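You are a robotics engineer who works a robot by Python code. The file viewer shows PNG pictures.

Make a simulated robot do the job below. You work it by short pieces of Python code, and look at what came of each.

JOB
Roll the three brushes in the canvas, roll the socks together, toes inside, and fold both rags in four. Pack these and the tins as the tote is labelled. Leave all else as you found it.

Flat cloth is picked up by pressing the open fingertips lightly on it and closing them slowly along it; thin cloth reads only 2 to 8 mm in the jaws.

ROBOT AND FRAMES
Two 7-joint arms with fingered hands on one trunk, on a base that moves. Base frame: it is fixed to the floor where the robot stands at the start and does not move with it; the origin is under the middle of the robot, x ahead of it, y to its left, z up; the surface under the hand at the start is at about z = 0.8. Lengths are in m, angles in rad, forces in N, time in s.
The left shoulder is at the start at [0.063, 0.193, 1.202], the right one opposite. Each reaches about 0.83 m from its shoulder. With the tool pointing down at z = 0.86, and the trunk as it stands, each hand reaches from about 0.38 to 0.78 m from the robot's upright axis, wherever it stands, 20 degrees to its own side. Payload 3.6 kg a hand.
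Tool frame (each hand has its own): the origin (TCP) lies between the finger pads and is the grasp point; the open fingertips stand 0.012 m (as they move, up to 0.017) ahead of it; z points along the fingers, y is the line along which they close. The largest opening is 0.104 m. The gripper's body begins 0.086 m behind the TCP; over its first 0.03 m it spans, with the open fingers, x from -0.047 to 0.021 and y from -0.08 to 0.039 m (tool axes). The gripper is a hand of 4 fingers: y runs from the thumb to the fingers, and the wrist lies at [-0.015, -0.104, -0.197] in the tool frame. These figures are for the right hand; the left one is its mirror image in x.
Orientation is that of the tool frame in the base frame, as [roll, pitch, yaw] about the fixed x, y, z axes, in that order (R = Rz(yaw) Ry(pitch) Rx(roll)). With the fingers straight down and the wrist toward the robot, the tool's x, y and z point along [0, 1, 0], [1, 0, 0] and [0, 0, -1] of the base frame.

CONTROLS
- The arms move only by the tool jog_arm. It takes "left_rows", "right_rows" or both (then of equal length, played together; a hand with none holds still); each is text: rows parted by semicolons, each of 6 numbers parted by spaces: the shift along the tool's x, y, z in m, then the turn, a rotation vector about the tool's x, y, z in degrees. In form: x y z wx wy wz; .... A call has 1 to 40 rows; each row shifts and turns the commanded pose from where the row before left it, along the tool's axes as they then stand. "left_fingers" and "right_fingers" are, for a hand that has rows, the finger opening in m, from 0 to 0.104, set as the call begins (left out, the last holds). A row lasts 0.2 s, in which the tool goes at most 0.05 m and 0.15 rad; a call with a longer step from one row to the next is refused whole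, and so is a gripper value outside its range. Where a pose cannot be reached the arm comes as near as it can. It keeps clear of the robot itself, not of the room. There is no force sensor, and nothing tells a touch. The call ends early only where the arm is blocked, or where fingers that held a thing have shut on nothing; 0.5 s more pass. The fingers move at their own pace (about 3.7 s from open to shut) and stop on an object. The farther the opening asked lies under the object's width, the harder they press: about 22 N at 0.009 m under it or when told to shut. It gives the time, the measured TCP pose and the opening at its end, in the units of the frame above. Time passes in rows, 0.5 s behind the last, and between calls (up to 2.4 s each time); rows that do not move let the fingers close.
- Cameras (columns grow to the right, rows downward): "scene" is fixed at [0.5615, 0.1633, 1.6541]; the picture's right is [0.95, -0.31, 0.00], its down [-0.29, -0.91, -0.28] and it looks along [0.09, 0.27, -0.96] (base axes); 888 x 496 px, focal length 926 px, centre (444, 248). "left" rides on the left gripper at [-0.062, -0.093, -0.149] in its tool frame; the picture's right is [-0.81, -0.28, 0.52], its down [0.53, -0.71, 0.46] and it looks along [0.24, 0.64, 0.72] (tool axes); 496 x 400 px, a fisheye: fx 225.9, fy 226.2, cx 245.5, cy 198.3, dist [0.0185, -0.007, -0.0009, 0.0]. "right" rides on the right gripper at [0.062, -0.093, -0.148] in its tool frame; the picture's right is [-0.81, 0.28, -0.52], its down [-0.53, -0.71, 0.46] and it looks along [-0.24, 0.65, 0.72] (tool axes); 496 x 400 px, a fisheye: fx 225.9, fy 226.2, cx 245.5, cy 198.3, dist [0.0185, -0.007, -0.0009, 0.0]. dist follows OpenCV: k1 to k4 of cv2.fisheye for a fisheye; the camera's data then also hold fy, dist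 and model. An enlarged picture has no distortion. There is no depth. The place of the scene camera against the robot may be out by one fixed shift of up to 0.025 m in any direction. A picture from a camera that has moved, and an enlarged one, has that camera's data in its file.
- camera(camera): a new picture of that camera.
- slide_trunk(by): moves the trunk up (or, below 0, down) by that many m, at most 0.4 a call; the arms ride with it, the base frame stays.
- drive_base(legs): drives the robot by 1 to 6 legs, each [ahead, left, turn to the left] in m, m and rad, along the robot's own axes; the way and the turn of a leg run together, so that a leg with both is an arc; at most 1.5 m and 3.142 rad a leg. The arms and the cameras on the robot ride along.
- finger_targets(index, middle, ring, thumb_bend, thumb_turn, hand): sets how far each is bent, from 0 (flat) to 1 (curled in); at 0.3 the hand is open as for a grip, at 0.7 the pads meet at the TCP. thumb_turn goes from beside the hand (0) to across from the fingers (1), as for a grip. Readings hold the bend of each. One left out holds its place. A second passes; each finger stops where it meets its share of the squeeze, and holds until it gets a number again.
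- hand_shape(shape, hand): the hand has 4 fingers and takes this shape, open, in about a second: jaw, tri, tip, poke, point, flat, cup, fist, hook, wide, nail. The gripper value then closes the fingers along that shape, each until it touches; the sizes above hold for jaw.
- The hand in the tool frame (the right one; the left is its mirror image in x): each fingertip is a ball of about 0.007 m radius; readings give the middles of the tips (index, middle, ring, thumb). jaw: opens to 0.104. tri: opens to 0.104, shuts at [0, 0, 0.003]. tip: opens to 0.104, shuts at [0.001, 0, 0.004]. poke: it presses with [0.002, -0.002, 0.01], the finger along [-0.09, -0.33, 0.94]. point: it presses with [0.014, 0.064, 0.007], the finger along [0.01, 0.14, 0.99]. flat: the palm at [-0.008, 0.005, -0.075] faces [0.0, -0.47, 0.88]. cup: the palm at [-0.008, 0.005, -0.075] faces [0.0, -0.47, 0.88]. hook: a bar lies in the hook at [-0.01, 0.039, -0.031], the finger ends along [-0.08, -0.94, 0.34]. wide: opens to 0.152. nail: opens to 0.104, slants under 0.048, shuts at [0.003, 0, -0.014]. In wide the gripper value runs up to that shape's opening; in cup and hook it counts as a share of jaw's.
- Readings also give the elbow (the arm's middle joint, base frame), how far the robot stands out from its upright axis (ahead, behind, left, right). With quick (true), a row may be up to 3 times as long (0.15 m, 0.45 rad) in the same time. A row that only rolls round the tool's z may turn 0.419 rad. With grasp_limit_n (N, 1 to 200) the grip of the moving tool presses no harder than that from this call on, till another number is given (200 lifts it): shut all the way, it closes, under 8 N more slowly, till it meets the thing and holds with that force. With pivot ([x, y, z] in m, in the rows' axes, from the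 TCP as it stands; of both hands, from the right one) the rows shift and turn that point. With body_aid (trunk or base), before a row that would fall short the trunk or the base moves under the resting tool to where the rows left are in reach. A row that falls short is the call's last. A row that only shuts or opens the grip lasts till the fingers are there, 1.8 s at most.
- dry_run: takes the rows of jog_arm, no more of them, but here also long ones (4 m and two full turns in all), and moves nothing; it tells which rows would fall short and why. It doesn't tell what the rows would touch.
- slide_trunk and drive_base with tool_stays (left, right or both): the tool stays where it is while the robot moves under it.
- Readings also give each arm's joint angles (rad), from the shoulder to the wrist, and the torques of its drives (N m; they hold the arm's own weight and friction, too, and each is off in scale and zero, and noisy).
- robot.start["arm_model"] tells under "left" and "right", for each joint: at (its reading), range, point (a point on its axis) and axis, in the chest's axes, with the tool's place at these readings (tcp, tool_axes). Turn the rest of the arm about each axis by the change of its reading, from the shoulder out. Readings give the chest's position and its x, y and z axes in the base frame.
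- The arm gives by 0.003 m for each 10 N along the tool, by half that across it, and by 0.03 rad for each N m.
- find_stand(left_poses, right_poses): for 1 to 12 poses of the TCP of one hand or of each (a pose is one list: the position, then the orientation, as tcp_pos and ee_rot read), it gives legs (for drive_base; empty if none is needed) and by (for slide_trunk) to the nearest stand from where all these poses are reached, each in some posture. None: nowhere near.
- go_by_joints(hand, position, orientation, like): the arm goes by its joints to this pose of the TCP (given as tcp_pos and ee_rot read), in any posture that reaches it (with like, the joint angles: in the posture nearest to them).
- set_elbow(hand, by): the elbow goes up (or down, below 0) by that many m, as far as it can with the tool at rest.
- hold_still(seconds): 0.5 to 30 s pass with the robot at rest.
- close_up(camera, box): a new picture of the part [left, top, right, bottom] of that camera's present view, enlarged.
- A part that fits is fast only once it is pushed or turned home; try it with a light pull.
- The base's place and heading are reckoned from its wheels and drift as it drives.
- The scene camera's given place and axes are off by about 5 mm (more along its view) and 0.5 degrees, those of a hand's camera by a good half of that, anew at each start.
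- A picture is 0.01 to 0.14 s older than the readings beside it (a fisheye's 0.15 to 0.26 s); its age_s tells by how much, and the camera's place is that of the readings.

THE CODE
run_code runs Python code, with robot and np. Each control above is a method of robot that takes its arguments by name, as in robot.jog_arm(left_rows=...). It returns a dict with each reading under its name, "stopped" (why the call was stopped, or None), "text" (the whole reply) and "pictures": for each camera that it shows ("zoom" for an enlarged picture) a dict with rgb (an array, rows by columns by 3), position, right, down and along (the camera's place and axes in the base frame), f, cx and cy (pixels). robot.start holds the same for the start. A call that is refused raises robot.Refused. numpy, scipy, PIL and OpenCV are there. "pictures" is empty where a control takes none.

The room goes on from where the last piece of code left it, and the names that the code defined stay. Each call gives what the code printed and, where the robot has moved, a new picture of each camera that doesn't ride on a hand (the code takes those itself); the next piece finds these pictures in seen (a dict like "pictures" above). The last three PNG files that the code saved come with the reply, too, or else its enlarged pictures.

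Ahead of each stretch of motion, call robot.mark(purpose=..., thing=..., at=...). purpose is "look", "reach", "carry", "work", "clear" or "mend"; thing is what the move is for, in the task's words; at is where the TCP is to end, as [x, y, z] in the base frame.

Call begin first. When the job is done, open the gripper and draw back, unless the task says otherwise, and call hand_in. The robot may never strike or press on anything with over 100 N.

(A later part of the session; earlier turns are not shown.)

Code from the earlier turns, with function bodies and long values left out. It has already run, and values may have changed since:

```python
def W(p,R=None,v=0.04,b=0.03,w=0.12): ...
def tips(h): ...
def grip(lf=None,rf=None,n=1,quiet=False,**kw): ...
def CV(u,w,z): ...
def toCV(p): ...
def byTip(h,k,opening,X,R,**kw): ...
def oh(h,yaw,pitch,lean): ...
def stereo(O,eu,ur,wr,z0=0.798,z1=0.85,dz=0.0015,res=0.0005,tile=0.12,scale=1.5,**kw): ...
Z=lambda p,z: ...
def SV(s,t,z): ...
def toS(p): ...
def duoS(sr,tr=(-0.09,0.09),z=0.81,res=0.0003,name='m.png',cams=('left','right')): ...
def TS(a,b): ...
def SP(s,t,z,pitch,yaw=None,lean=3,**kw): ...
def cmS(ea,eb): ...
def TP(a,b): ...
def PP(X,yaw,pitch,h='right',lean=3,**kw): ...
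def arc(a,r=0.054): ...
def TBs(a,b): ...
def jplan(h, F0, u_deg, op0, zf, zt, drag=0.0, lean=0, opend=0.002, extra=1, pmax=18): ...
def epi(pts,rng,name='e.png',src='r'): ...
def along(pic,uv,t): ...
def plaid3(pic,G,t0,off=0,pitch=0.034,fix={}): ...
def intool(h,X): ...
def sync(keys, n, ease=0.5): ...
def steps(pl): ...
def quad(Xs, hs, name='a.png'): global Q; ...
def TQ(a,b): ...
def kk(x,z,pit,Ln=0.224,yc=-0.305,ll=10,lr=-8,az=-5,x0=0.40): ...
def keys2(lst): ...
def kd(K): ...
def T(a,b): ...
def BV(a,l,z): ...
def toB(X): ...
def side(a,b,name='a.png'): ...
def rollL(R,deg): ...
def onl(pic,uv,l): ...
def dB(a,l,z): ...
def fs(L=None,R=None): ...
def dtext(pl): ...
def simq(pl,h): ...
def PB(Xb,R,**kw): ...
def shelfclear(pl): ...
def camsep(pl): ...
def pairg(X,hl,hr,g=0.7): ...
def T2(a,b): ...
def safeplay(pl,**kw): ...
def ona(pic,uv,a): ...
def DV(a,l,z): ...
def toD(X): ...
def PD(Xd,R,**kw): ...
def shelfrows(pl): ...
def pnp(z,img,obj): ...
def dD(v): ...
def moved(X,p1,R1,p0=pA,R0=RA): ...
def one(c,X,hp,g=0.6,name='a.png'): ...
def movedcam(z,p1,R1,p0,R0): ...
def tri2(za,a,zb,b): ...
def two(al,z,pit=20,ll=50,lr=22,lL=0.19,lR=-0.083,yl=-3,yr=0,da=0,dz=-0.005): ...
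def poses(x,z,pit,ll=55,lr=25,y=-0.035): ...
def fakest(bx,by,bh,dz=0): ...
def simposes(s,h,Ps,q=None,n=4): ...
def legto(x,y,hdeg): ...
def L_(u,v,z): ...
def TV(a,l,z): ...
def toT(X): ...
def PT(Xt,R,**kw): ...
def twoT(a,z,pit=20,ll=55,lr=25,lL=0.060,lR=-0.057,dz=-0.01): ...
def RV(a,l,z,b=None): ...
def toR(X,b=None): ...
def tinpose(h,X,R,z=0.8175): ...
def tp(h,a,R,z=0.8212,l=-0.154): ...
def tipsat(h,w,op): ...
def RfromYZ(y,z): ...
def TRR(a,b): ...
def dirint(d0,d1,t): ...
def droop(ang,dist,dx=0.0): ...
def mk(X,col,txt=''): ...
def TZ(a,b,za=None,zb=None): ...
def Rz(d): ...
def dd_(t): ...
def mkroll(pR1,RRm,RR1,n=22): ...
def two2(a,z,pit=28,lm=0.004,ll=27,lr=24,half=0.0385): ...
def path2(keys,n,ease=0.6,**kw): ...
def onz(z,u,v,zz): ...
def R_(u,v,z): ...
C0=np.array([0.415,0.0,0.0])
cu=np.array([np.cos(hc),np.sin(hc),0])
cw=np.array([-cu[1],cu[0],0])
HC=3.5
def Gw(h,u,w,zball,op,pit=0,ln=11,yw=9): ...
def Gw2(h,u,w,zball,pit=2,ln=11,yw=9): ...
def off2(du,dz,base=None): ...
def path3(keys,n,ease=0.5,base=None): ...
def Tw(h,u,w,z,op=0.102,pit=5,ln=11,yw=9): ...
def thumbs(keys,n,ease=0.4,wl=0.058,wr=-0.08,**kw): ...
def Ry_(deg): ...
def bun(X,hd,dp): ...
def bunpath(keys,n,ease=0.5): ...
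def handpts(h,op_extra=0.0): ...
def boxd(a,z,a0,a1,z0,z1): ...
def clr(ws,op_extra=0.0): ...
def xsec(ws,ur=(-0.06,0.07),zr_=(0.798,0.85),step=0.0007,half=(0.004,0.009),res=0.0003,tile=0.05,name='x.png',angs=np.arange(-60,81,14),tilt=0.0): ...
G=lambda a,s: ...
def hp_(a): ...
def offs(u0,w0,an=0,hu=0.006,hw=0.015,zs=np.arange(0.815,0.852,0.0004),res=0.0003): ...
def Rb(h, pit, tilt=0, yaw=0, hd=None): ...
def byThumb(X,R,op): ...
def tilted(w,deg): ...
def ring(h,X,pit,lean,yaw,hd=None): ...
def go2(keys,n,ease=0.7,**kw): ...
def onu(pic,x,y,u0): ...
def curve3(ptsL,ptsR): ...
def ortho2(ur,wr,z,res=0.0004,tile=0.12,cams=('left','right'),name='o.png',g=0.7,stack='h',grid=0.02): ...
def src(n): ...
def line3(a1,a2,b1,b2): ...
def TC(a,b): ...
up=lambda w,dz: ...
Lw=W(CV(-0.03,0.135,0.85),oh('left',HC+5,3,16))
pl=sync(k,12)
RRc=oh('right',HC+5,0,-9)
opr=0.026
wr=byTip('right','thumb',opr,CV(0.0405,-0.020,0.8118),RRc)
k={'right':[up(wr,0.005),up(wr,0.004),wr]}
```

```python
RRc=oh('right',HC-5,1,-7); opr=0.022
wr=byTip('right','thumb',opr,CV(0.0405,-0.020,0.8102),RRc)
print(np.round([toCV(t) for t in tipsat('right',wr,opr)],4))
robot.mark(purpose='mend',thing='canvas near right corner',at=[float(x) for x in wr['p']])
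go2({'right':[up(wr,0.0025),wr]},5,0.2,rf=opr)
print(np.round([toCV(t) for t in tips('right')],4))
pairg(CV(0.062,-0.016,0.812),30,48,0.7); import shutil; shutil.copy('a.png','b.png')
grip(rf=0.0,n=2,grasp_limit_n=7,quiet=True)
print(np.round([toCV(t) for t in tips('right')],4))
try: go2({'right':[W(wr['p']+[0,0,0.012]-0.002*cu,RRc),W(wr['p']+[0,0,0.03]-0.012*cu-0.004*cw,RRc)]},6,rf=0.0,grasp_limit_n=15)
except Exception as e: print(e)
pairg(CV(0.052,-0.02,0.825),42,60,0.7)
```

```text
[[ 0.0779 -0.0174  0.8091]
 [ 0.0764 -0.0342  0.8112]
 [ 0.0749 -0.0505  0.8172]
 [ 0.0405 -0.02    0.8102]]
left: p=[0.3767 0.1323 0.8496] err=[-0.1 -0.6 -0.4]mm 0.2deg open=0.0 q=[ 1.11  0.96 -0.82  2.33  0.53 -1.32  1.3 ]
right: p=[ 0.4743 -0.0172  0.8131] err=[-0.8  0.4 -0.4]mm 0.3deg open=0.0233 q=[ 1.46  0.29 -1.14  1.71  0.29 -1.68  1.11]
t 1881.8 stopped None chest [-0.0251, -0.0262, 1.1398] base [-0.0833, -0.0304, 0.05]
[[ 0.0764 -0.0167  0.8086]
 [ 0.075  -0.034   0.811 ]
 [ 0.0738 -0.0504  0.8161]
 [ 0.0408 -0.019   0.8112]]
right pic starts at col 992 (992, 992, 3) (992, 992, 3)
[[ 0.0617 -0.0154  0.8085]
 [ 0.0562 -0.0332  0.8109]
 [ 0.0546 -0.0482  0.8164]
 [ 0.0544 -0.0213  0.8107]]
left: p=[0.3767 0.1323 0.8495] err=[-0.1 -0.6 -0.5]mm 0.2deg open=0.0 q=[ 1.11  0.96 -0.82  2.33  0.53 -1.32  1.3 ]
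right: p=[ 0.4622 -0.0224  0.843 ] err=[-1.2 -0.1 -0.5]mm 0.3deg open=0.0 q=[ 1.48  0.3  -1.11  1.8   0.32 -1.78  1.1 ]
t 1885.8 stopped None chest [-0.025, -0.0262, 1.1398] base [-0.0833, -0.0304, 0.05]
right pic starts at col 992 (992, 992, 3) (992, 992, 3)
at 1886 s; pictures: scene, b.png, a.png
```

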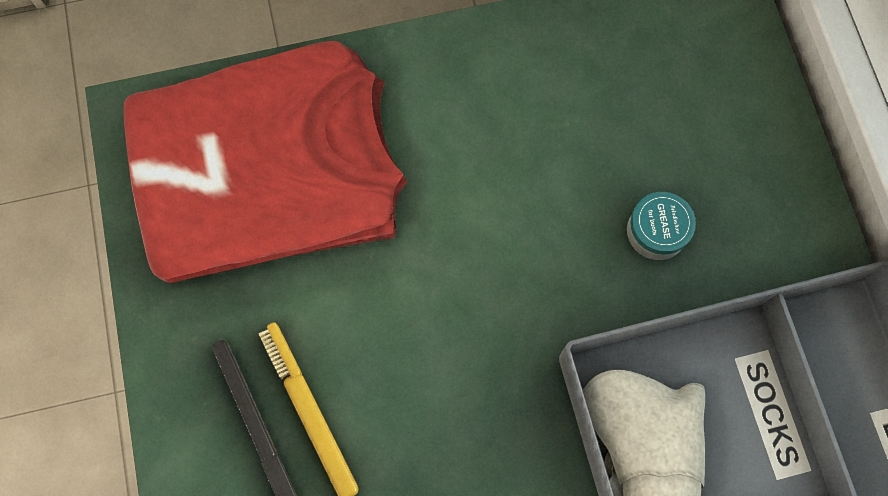

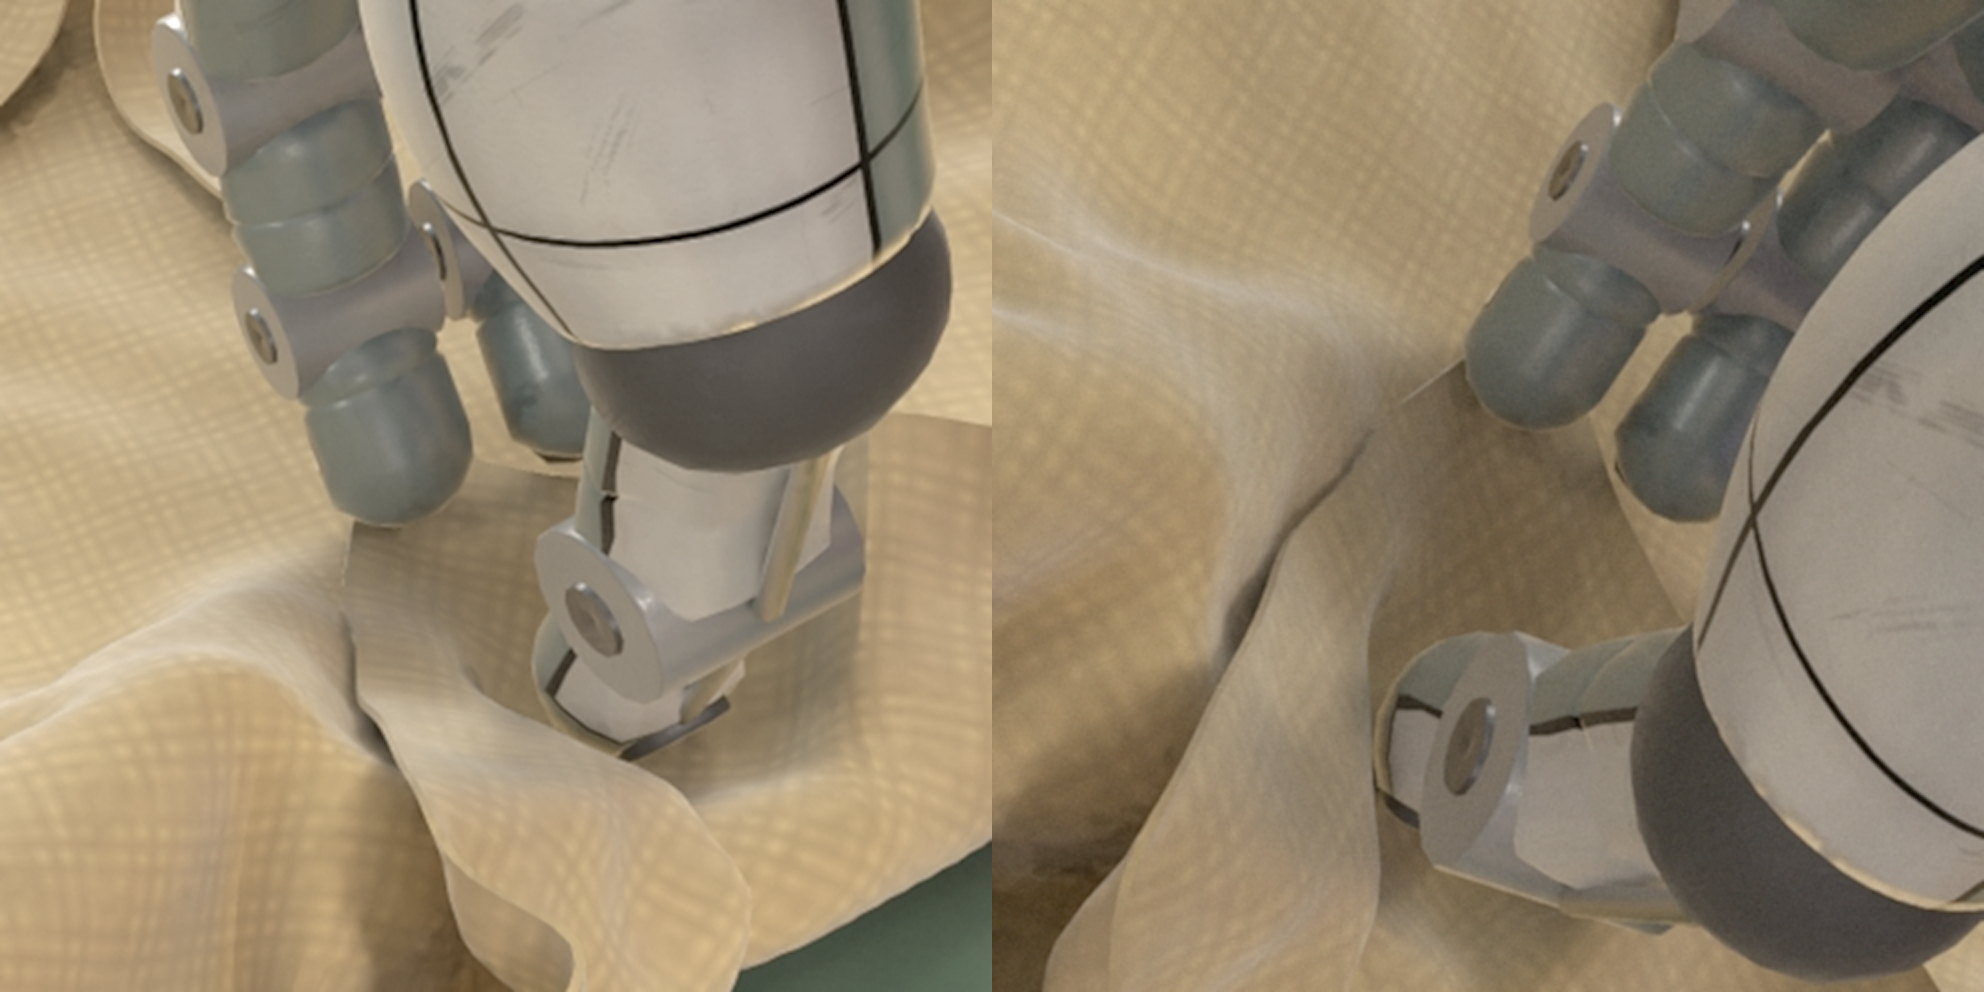

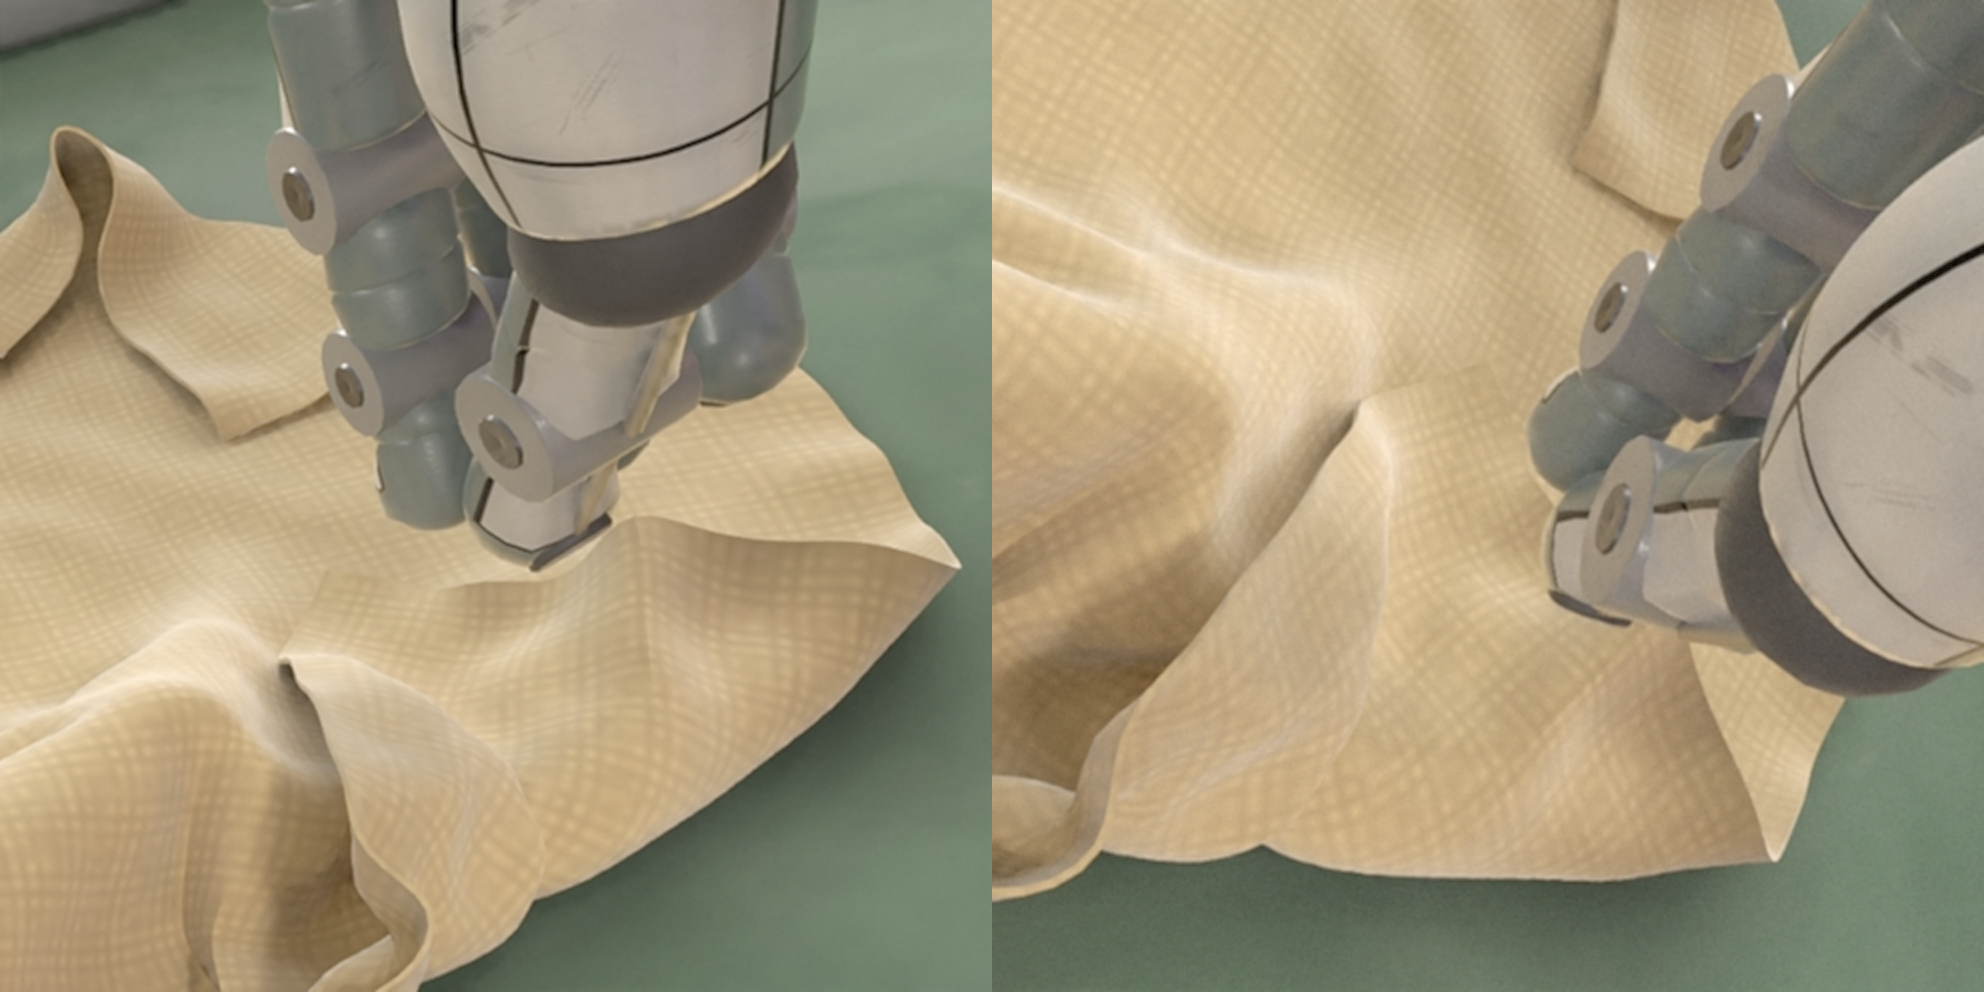

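```python
print('tip');tp_=TC((325,570),(1492,364))
print('kink');TC((282,658),(1355,405))
print('edge peak');TC((640,517),(1690,640))
print('far right tip');TC((228,440),(1572,162))
for z in (0.802,0.804): print(toCV(R_(1492,364,z)),toCV(L_(325,570,z)),toCV(L_(440,587,z)))
```

```text
tip
[ 0.0789 -0.0251  0.8025] [0.0006 0.0006]
kink
[ 0.0588 -0.0065  0.8084] [0.0003 0.0003]
edge peak
[ 0.0412 -0.0448  0.8304] [0.0024 0.0024]
far right tip
[ 0.1231 -0.0315  0.7969] [0.0001 0.0001]
[ 0.07916765 -0.02588134  0.802     ] [ 0.07953424 -0.02480171  0.802     ] [ 0.06792809 -0.03601408  0.802     ]
[ 0.0778252  -0.02489755  0.804     ] [ 0.07751141 -0.02347575  0.804     ] [ 0.06601119 -0.03459441  0.804     ]
at 1886 s; pictures: none, as the robot has not moved
```

```python
RRc=oh('right',HC-10,2.5,-4); opr=0.027
wr=byTip('right','thumb',opr,CV(0.031,-0.0215,0.8072),RRc)
print(np.round([toCV(t) for t in tipsat('right',wr,opr)],4))
robot.mark(purpose='mend',thing='canvas near right corner',at=[float(x) for x in wr['p']])
go2({'right':[up(wr,0.022),up(wr,0.008),wr]},9,0.5,rf=opr)
print(np.round([toCV(t) for t in tips('right')],4))
pairg(CV(0.055,-0.02,0.812),32,50,0.7)
```

```text
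[[ 0.0734 -0.023   0.8076]
 [ 0.0704 -0.0397  0.8088]
 [ 0.0673 -0.0561  0.814 ]
 [ 0.031  -0.0215  0.8072]]
left: p=[0.3764 0.1323 0.8498] err=[-0.4 -0.6 -0.2]mm 0.2deg open=0.0 q=[ 1.11  0.96 -0.82  2.34  0.53 -1.32  1.29]
right: p=[ 0.4675 -0.021   0.8136] err=[-0.5  0.7  2.5]mm 0.1deg open=0.0273 q=[ 1.43  0.3  -1.14  1.76  0.25 -1.72  1.22]
t 1888.0 stopped None chest [-0.0253, -0.0262, 1.1391] base [-0.0833, -0.0304, 0.05]
[[ 0.0717 -0.0221  0.8103]
 [ 0.0697 -0.0389  0.811 ]
 [ 0.0671 -0.0551  0.8169]
 [ 0.0302 -0.0221  0.8092]]
right pic starts at col 992 (992, 992, 3) (992, 992, 3)
at 1888 s; pictures: scene, a.png
```

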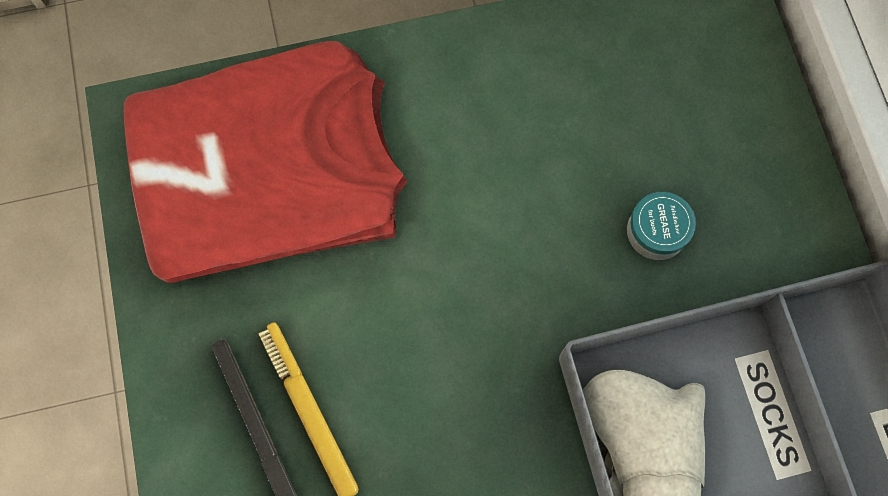

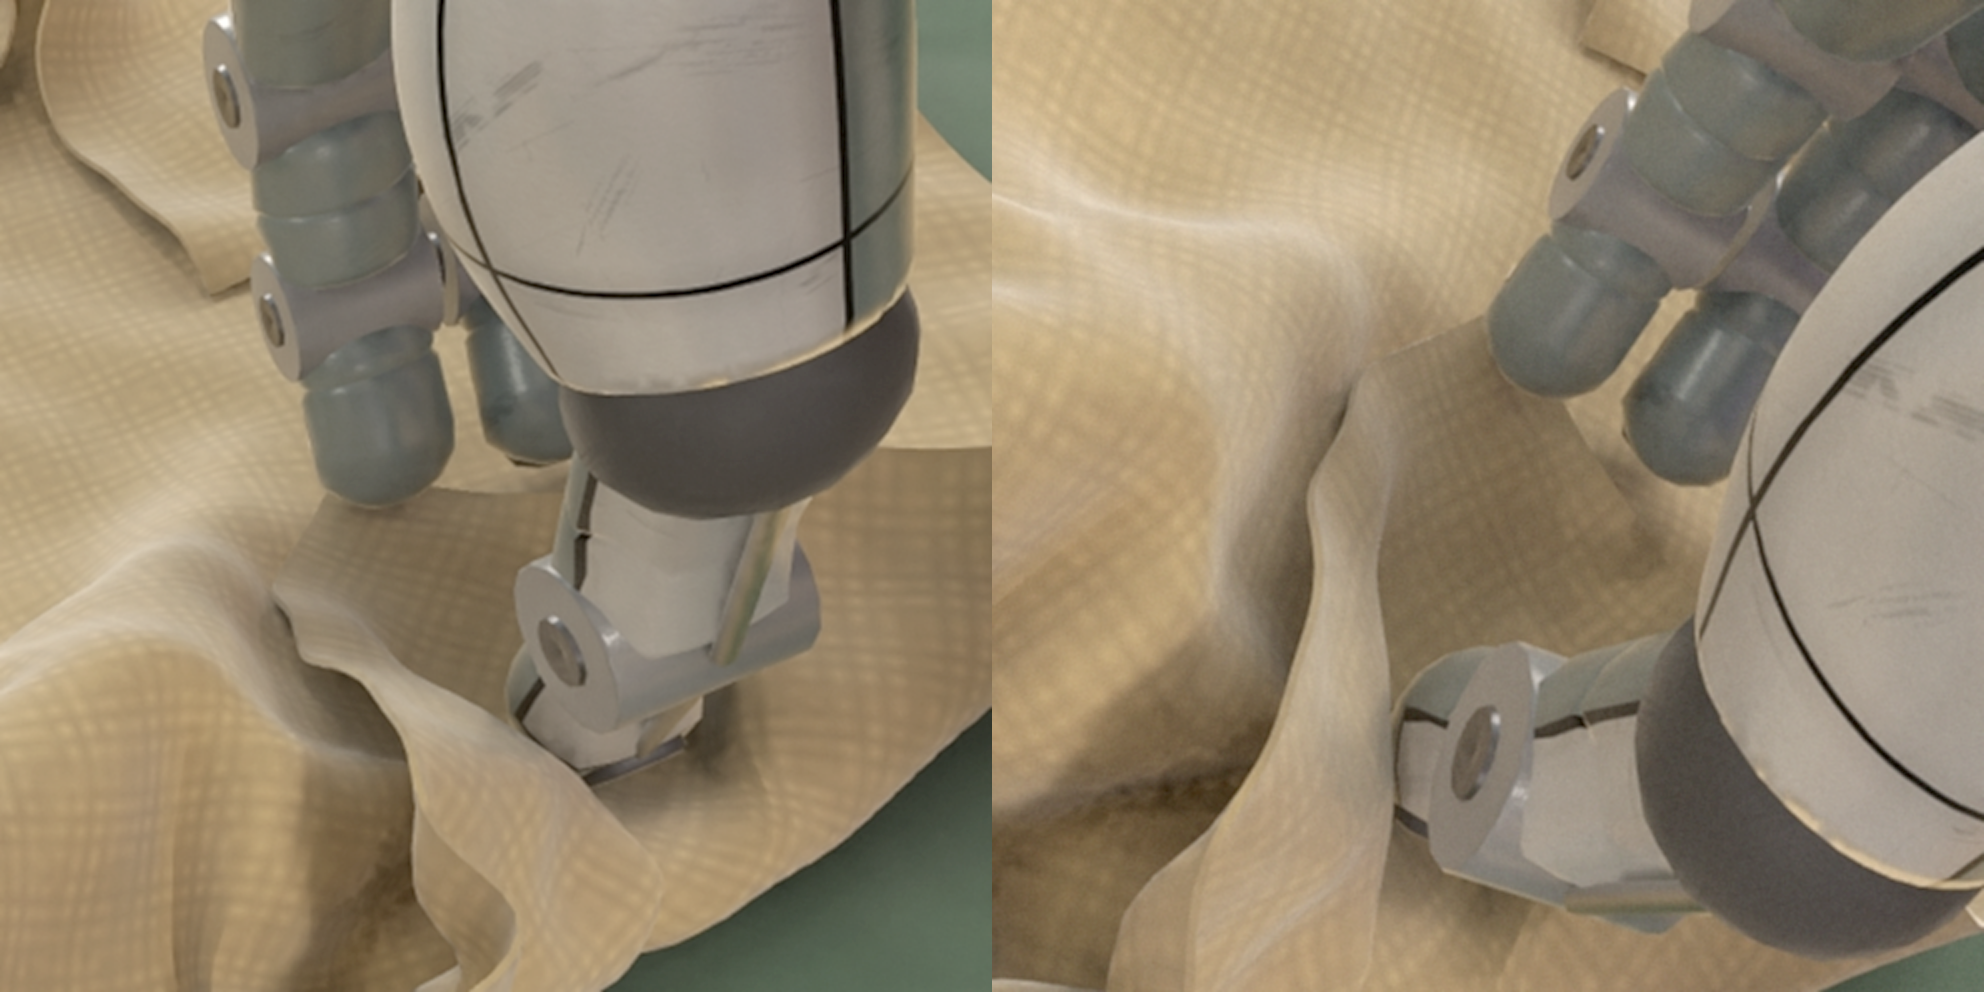

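```python
RRc=oh('right',HC-10,-2.5,-4); opr=0.023
wr=byTip('right','thumb',opr,CV(0.0295,-0.0215,0.8092),RRc)
print(np.round([toCV(t) for t in tipsat('right',wr,opr)],4))
robot.mark(purpose='mend',thing='canvas near right corner',at=[float(x) for x in wr['p']])
go2({'right':[W(wr['p']+[0,0,0.0025],oh('right',HC-10,0,-4)),wr]},5,0.2,rf=opr)
print(np.round([toCV(t) for t in tips('right')],4))
pairg(CV(0.05,-0.02,0.812),32,50,0.7); shutil.copy('a.png','b.png')
grip(rf=0.0,n=2,grasp_limit_n=15)
print(np.round([toCV(t) for t in tips('right')],4))
try: go2({'right':[W(wr['p']+[0,0,0.012]-0.002*cu,RRc),W(wr['p']+[0,0,0.028]-0.012*cu-0.004*cw,RRc)]},6,rf=0.0,grasp_limit_n=15)
except Exception as e: print(e)
pairg(CV(0.045,-0.02,0.822),42,60,0.7)
```

```text
[[ 0.0679 -0.0223  0.8061]
 [ 0.065  -0.039   0.8073]
 [ 0.0623 -0.0554  0.8125]
 [ 0.0295 -0.0215  0.8092]]
STOPPED stopped in row 5 (right hand): the held thing left the tool; the commanded pose is now the measured one
left: p=[0.3764 0.1323 0.8497] err=[-0.4 -0.6 -0.3]mm 0.2deg open=0.0 q=[ 1.11  0.96 -0.82  2.34  0.53 -1.32  1.29]
right: p=[ 0.4636 -0.0215  0.8145] err=[-1.2  0.1  3.1]mm 0.3deg open=0.0223 q=[ 1.44  0.29 -1.09  1.73  0.33 -1.74  1.18]
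t 1889.8 stopped stopped in row 5 (right hand): the held thing left the tool; the commanded pose is now the measured one chest [-0.0253, -0.0263, 1.139] base [-0.0833, -0.0304, 0.05]
left: p=[0.3762 0.1323 0.8499] err=[-0.2  0.   0.2]mm 0.0deg open=0.0 q=[ 1.11  0.96 -0.82  2.34  0.53 -1.32  1.29]
right: p=[ 0.4656 -0.0212  0.8135] err=[0.8 0.4 2.1]mm 0.7deg open=0.0235 q=[ 1.44  0.29 -1.09  1.72  0.33 -1.73  1.18]
t 1890.5 stopped None chest [-0.0256, -0.0263, 1.1391] base [-0.0833, -0.0304, 0.05]
[[ 0.068  -0.0221  0.8085]
 [ 0.0649 -0.0391  0.8105]
 [ 0.0634 -0.0542  0.8144]
 [ 0.0291 -0.0203  0.8118]]
right pic starts at col 992 (992, 992, 3) (992, 992, 3)
left: p=[0.3764 0.1321 0.8498] err=[ 0.  -0.2  0.1]mm 0.0deg open=0.0 q=[ 1.11  0.96 -0.82  2.34  0.53 -1.32  1.29]
right: p=[ 0.4662 -0.0225  0.8134] err=[ 1.4 -0.9  2. ]mm 0.3deg open=0.0 q=[ 1.44  0.29 -1.09  1.72  0.33 -1.73  1.18]
t 1892.5 stopped None chest [-0.0253, -0.0265, 1.139] base [-0.0833, -0.0304, 0.05]
[[ 0.0607 -0.0207  0.8075]
 [ 0.0438 -0.0362  0.8127]
 [ 0.0446 -0.0535  0.8142]
 [ 0.0531 -0.0263  0.8132]]
left: p=[0.3767 0.1324 0.8496] err=[ 0.3  0.1 -0.1]mm 0.0deg open=0.0 q=[ 1.11  0.96 -0.82  2.34  0.53 -1.32  1.29]
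right: p=[ 0.4534 -0.0264  0.8376] err=[ 0.4 -0.1 -1.8]mm 0.1deg open=0.0 q=[ 1.45  0.3  -1.06  1.8   0.36 -1.82  1.17]
t 1894.5 stopped None chest [-0.0249, -0.0262, 1.139] base [-0.0833, -0.0304, 0.05]
right pic starts at col 992 (992, 992, 3) (992, 992, 3)
at 1895 s; pictures: scene, b.png, a.png
```

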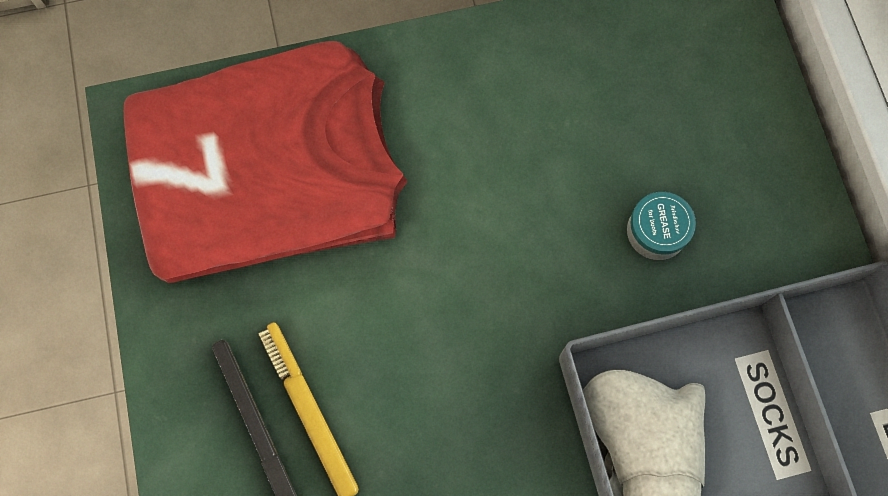

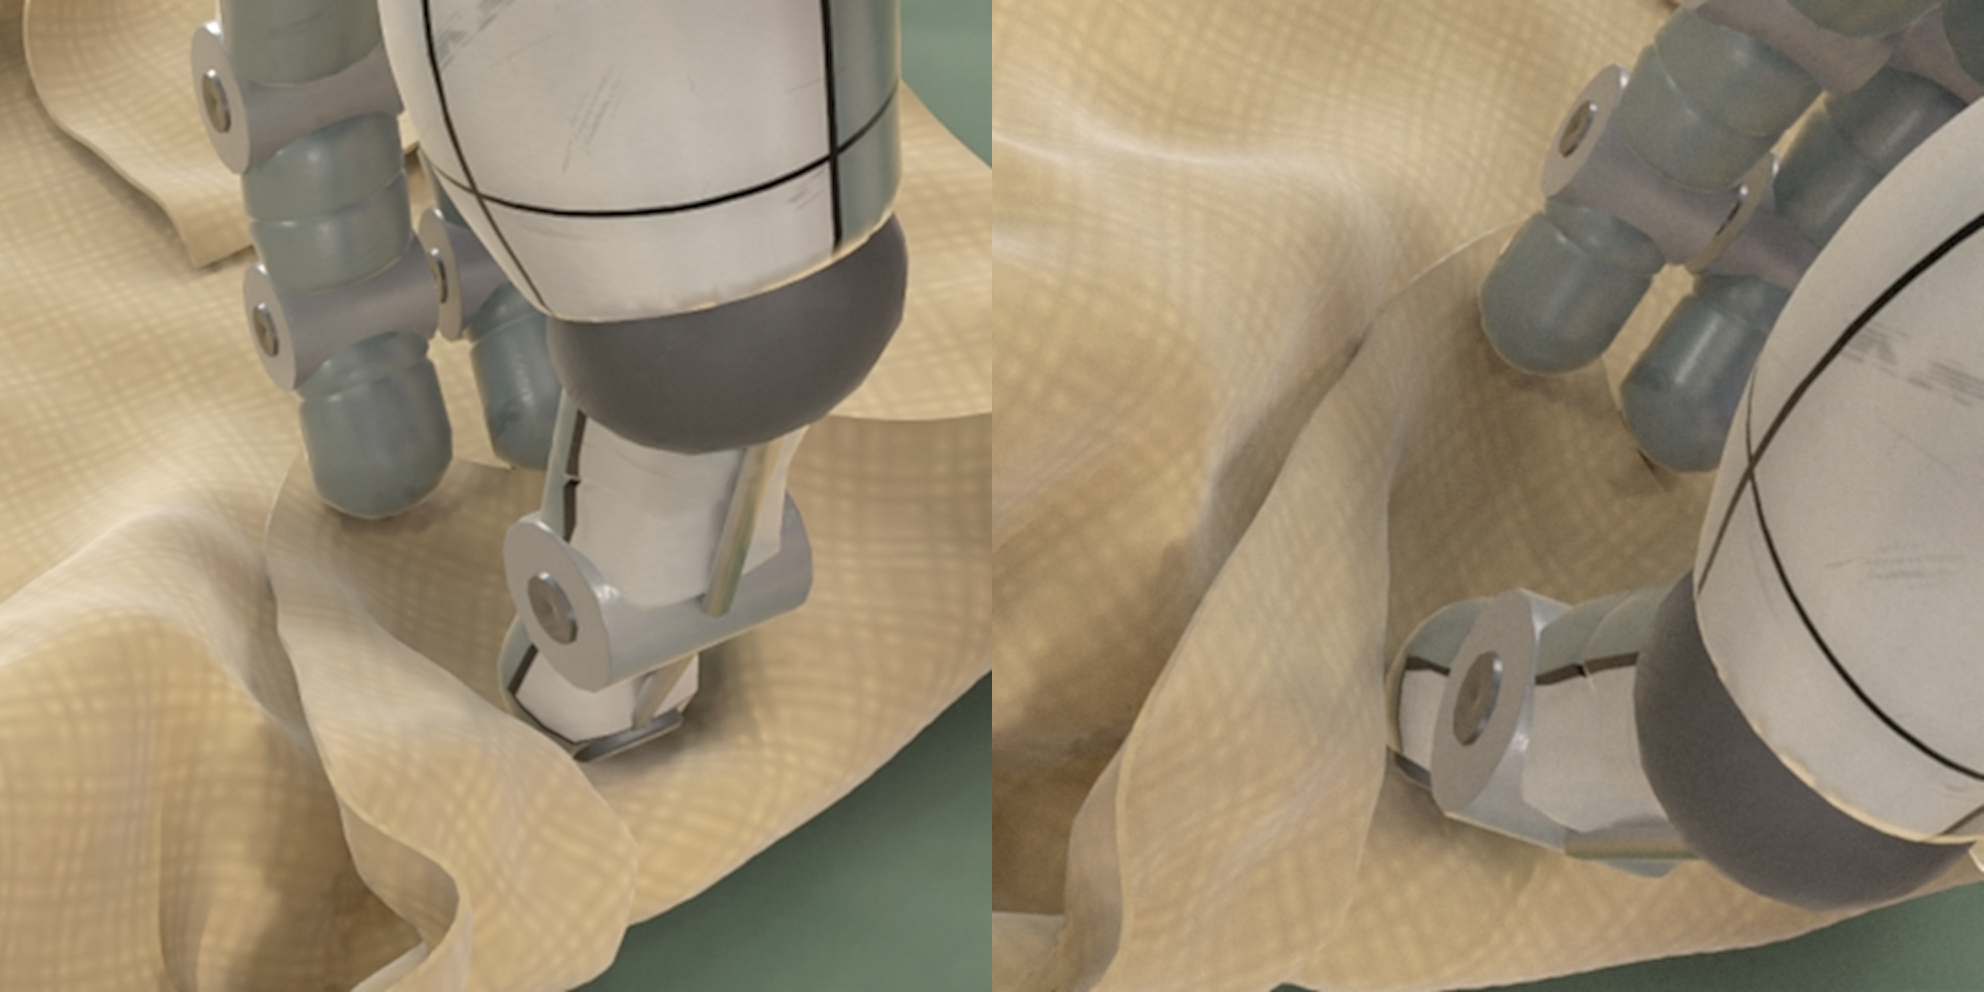

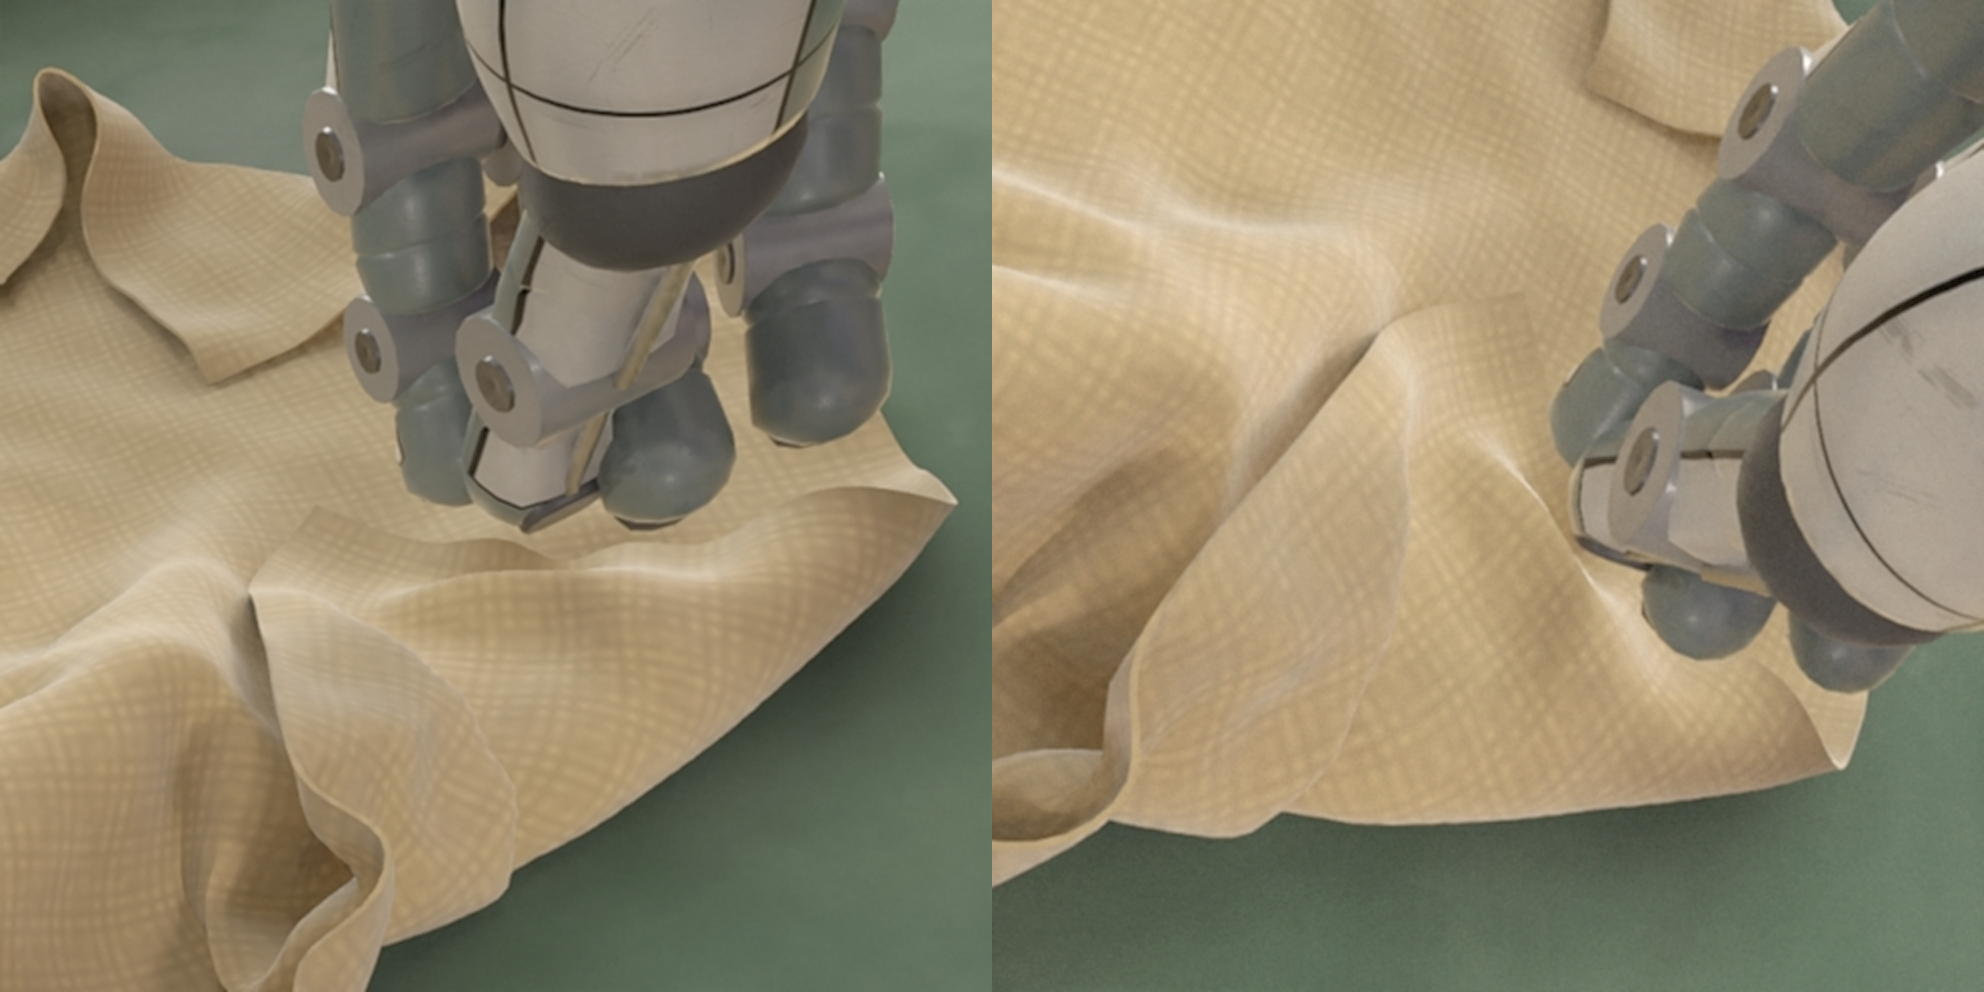

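```python
print('tip');TC((315,508),(1520,292))
print('ridge');TC((440,577),(1485,440)); TC((700,572),(1640,650))
print('kink');TC((252,592),(1378,335))
RRc=oh('right',HC-12,1.0,-1); opr=0.031
wr=byTip('right','thumb',opr,CV(0.0245,-0.0245,0.8083),RRc)
print(np.round([toCV(t) for t in tipsat('right',wr,opr)],4))
robot.mark(purpose='mend',thing='canvas near right corner',at=[float(x) for x in wr['p']])
go2({'right':[up(wr,0.022),up(wr,0.008),wr]},9,0.5,rf=opr)
print(np.round([toCV(t) for t in tips('right')],4))
pairg(CV(0.05,-0.022,0.812),32,50,0.7)
```

```text
tip
[ 0.0794 -0.0254  0.803 ] [0.0001 0.0001]
ridge
[ 0.0528 -0.0253  0.8089] [0.0027 0.0027]
[ 0.0336 -0.049   0.8135] [0.0013 0.0013]
kink
[ 0.0602 -0.005   0.8101] [0.0003 0.0003]
[[ 0.0708 -0.0282  0.808 ]
 [ 0.0672 -0.0448  0.8083]
 [ 0.0636 -0.0614  0.8126]
 [ 0.0245 -0.0245  0.8083]]
left: p=[0.3763 0.1323 0.8497] err=[-0.1  0.   0. ]mm 0.0deg open=0.0 q=[ 1.11  0.96 -0.82  2.34  0.53 -1.32  1.29]
right: p=[ 0.4644 -0.0261  0.813 ] err=[0.8 0.2 1.3]mm 0.3deg open=0.0311 q=[ 1.39  0.32 -1.08  1.79  0.26 -1.72  1.24]
t 1896.8 stopped None chest [-0.0254, -0.0263, 1.1391] base [-0.0833, -0.0304, 0.05]
[[ 0.0692 -0.0273  0.8091]
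 [ 0.0674 -0.0445  0.8095]
 [ 0.0646 -0.0614  0.8147]
 [ 0.024  -0.024   0.8094]]
right pic starts at col 992 (992, 992, 3) (992, 992, 3)
at 1897 s; pictures: scene, a.png
```

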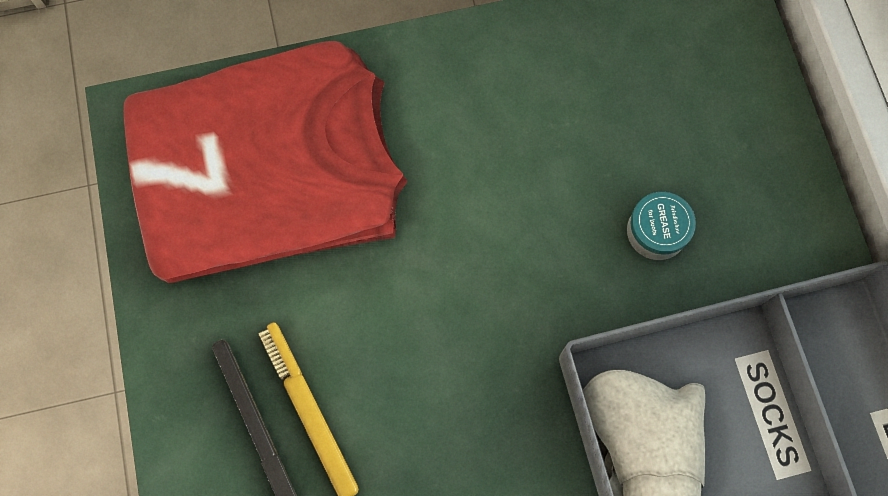

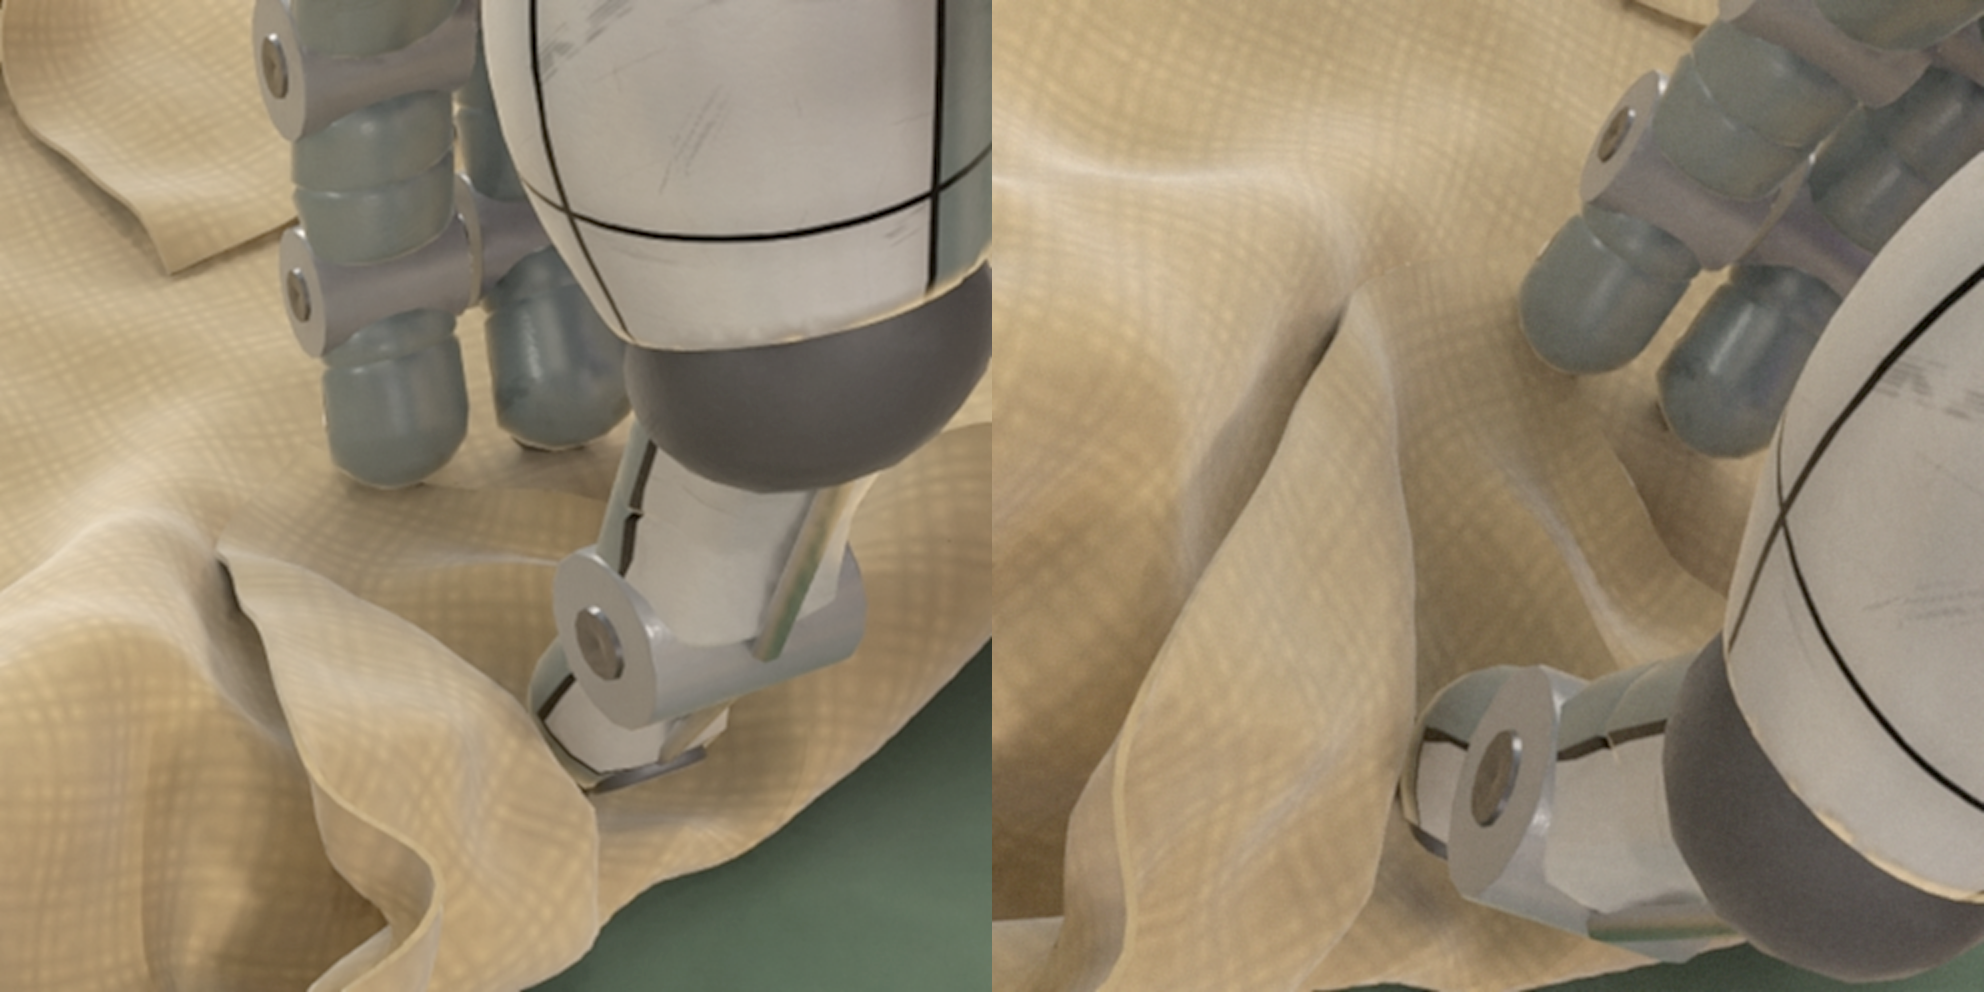

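```python
robot.mark(purpose='mend',thing='canvas near right corner',at=[float(x) for x in wr['p']])
try: grip(rf=0.0,n=2,grasp_limit_n=15)
except RuntimeError as e: print(e)
print(np.round([toCV(t) for t in tips('right')],4))
pairg(CV(0.047,-0.025,0.812),32,50,0.7); shutil.copy('a.png','b.png')
try: go2({'right':[W(wr['p']+[0,0,0.012]-0.002*cu,RRc),W(wr['p']+[0,0,0.028]-0.012*cu-0.004*cw,RRc)]},6,rf=0.0,grasp_limit_n=15)
except Exception as e: print(e)
pairg(CV(0.04,-0.025,0.822),42,60,0.7)
```

```text
left: p=[0.3765 0.1322 0.8497] err=[ 0.1 -0.1  0. ]mm 0.0deg open=0.0 q=[ 1.11  0.96 -0.82  2.34  0.53 -1.32  1.29]
right: p=[ 0.4643 -0.026   0.8118] err=[0.7 0.3 0.1]mm 0.3deg open=0.0 q=[ 1.39  0.32 -1.08  1.78  0.26 -1.71  1.24]
t 1899.1 stopped None chest [-0.0252, -0.0263, 1.139] base [-0.0833, -0.0304, 0.05]
[[ 0.0455 -0.022   0.8098]
 [ 0.0468 -0.0408  0.8095]
 [ 0.0414 -0.056   0.812 ]
 [ 0.0382 -0.0275  0.8097]]
right pic starts at col 992 (992, 992, 3) (992, 992, 3)
left: p=[0.3767 0.1324 0.8496] err=[ 0.3  0.1 -0.1]mm 0.0deg open=0.0 q=[ 1.11  0.96 -0.82  2.34  0.53 -1.32  1.29]
right: p=[ 0.4527 -0.0309  0.8379] err=[ 0.8  0.1 -1.8]mm 0.3deg open=0.0 q=[ 1.42  0.34 -1.07  1.87  0.3  -1.8   1.25]
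t 1900.9 stopped None chest [-0.0248, -0.0262, 1.1388] base [-0.0833, -0.0304, 0.05]
right pic starts at col 992 (992, 992, 3) (992, 992, 3)
at 1901 s; pictures: scene, b.png, a.png
```

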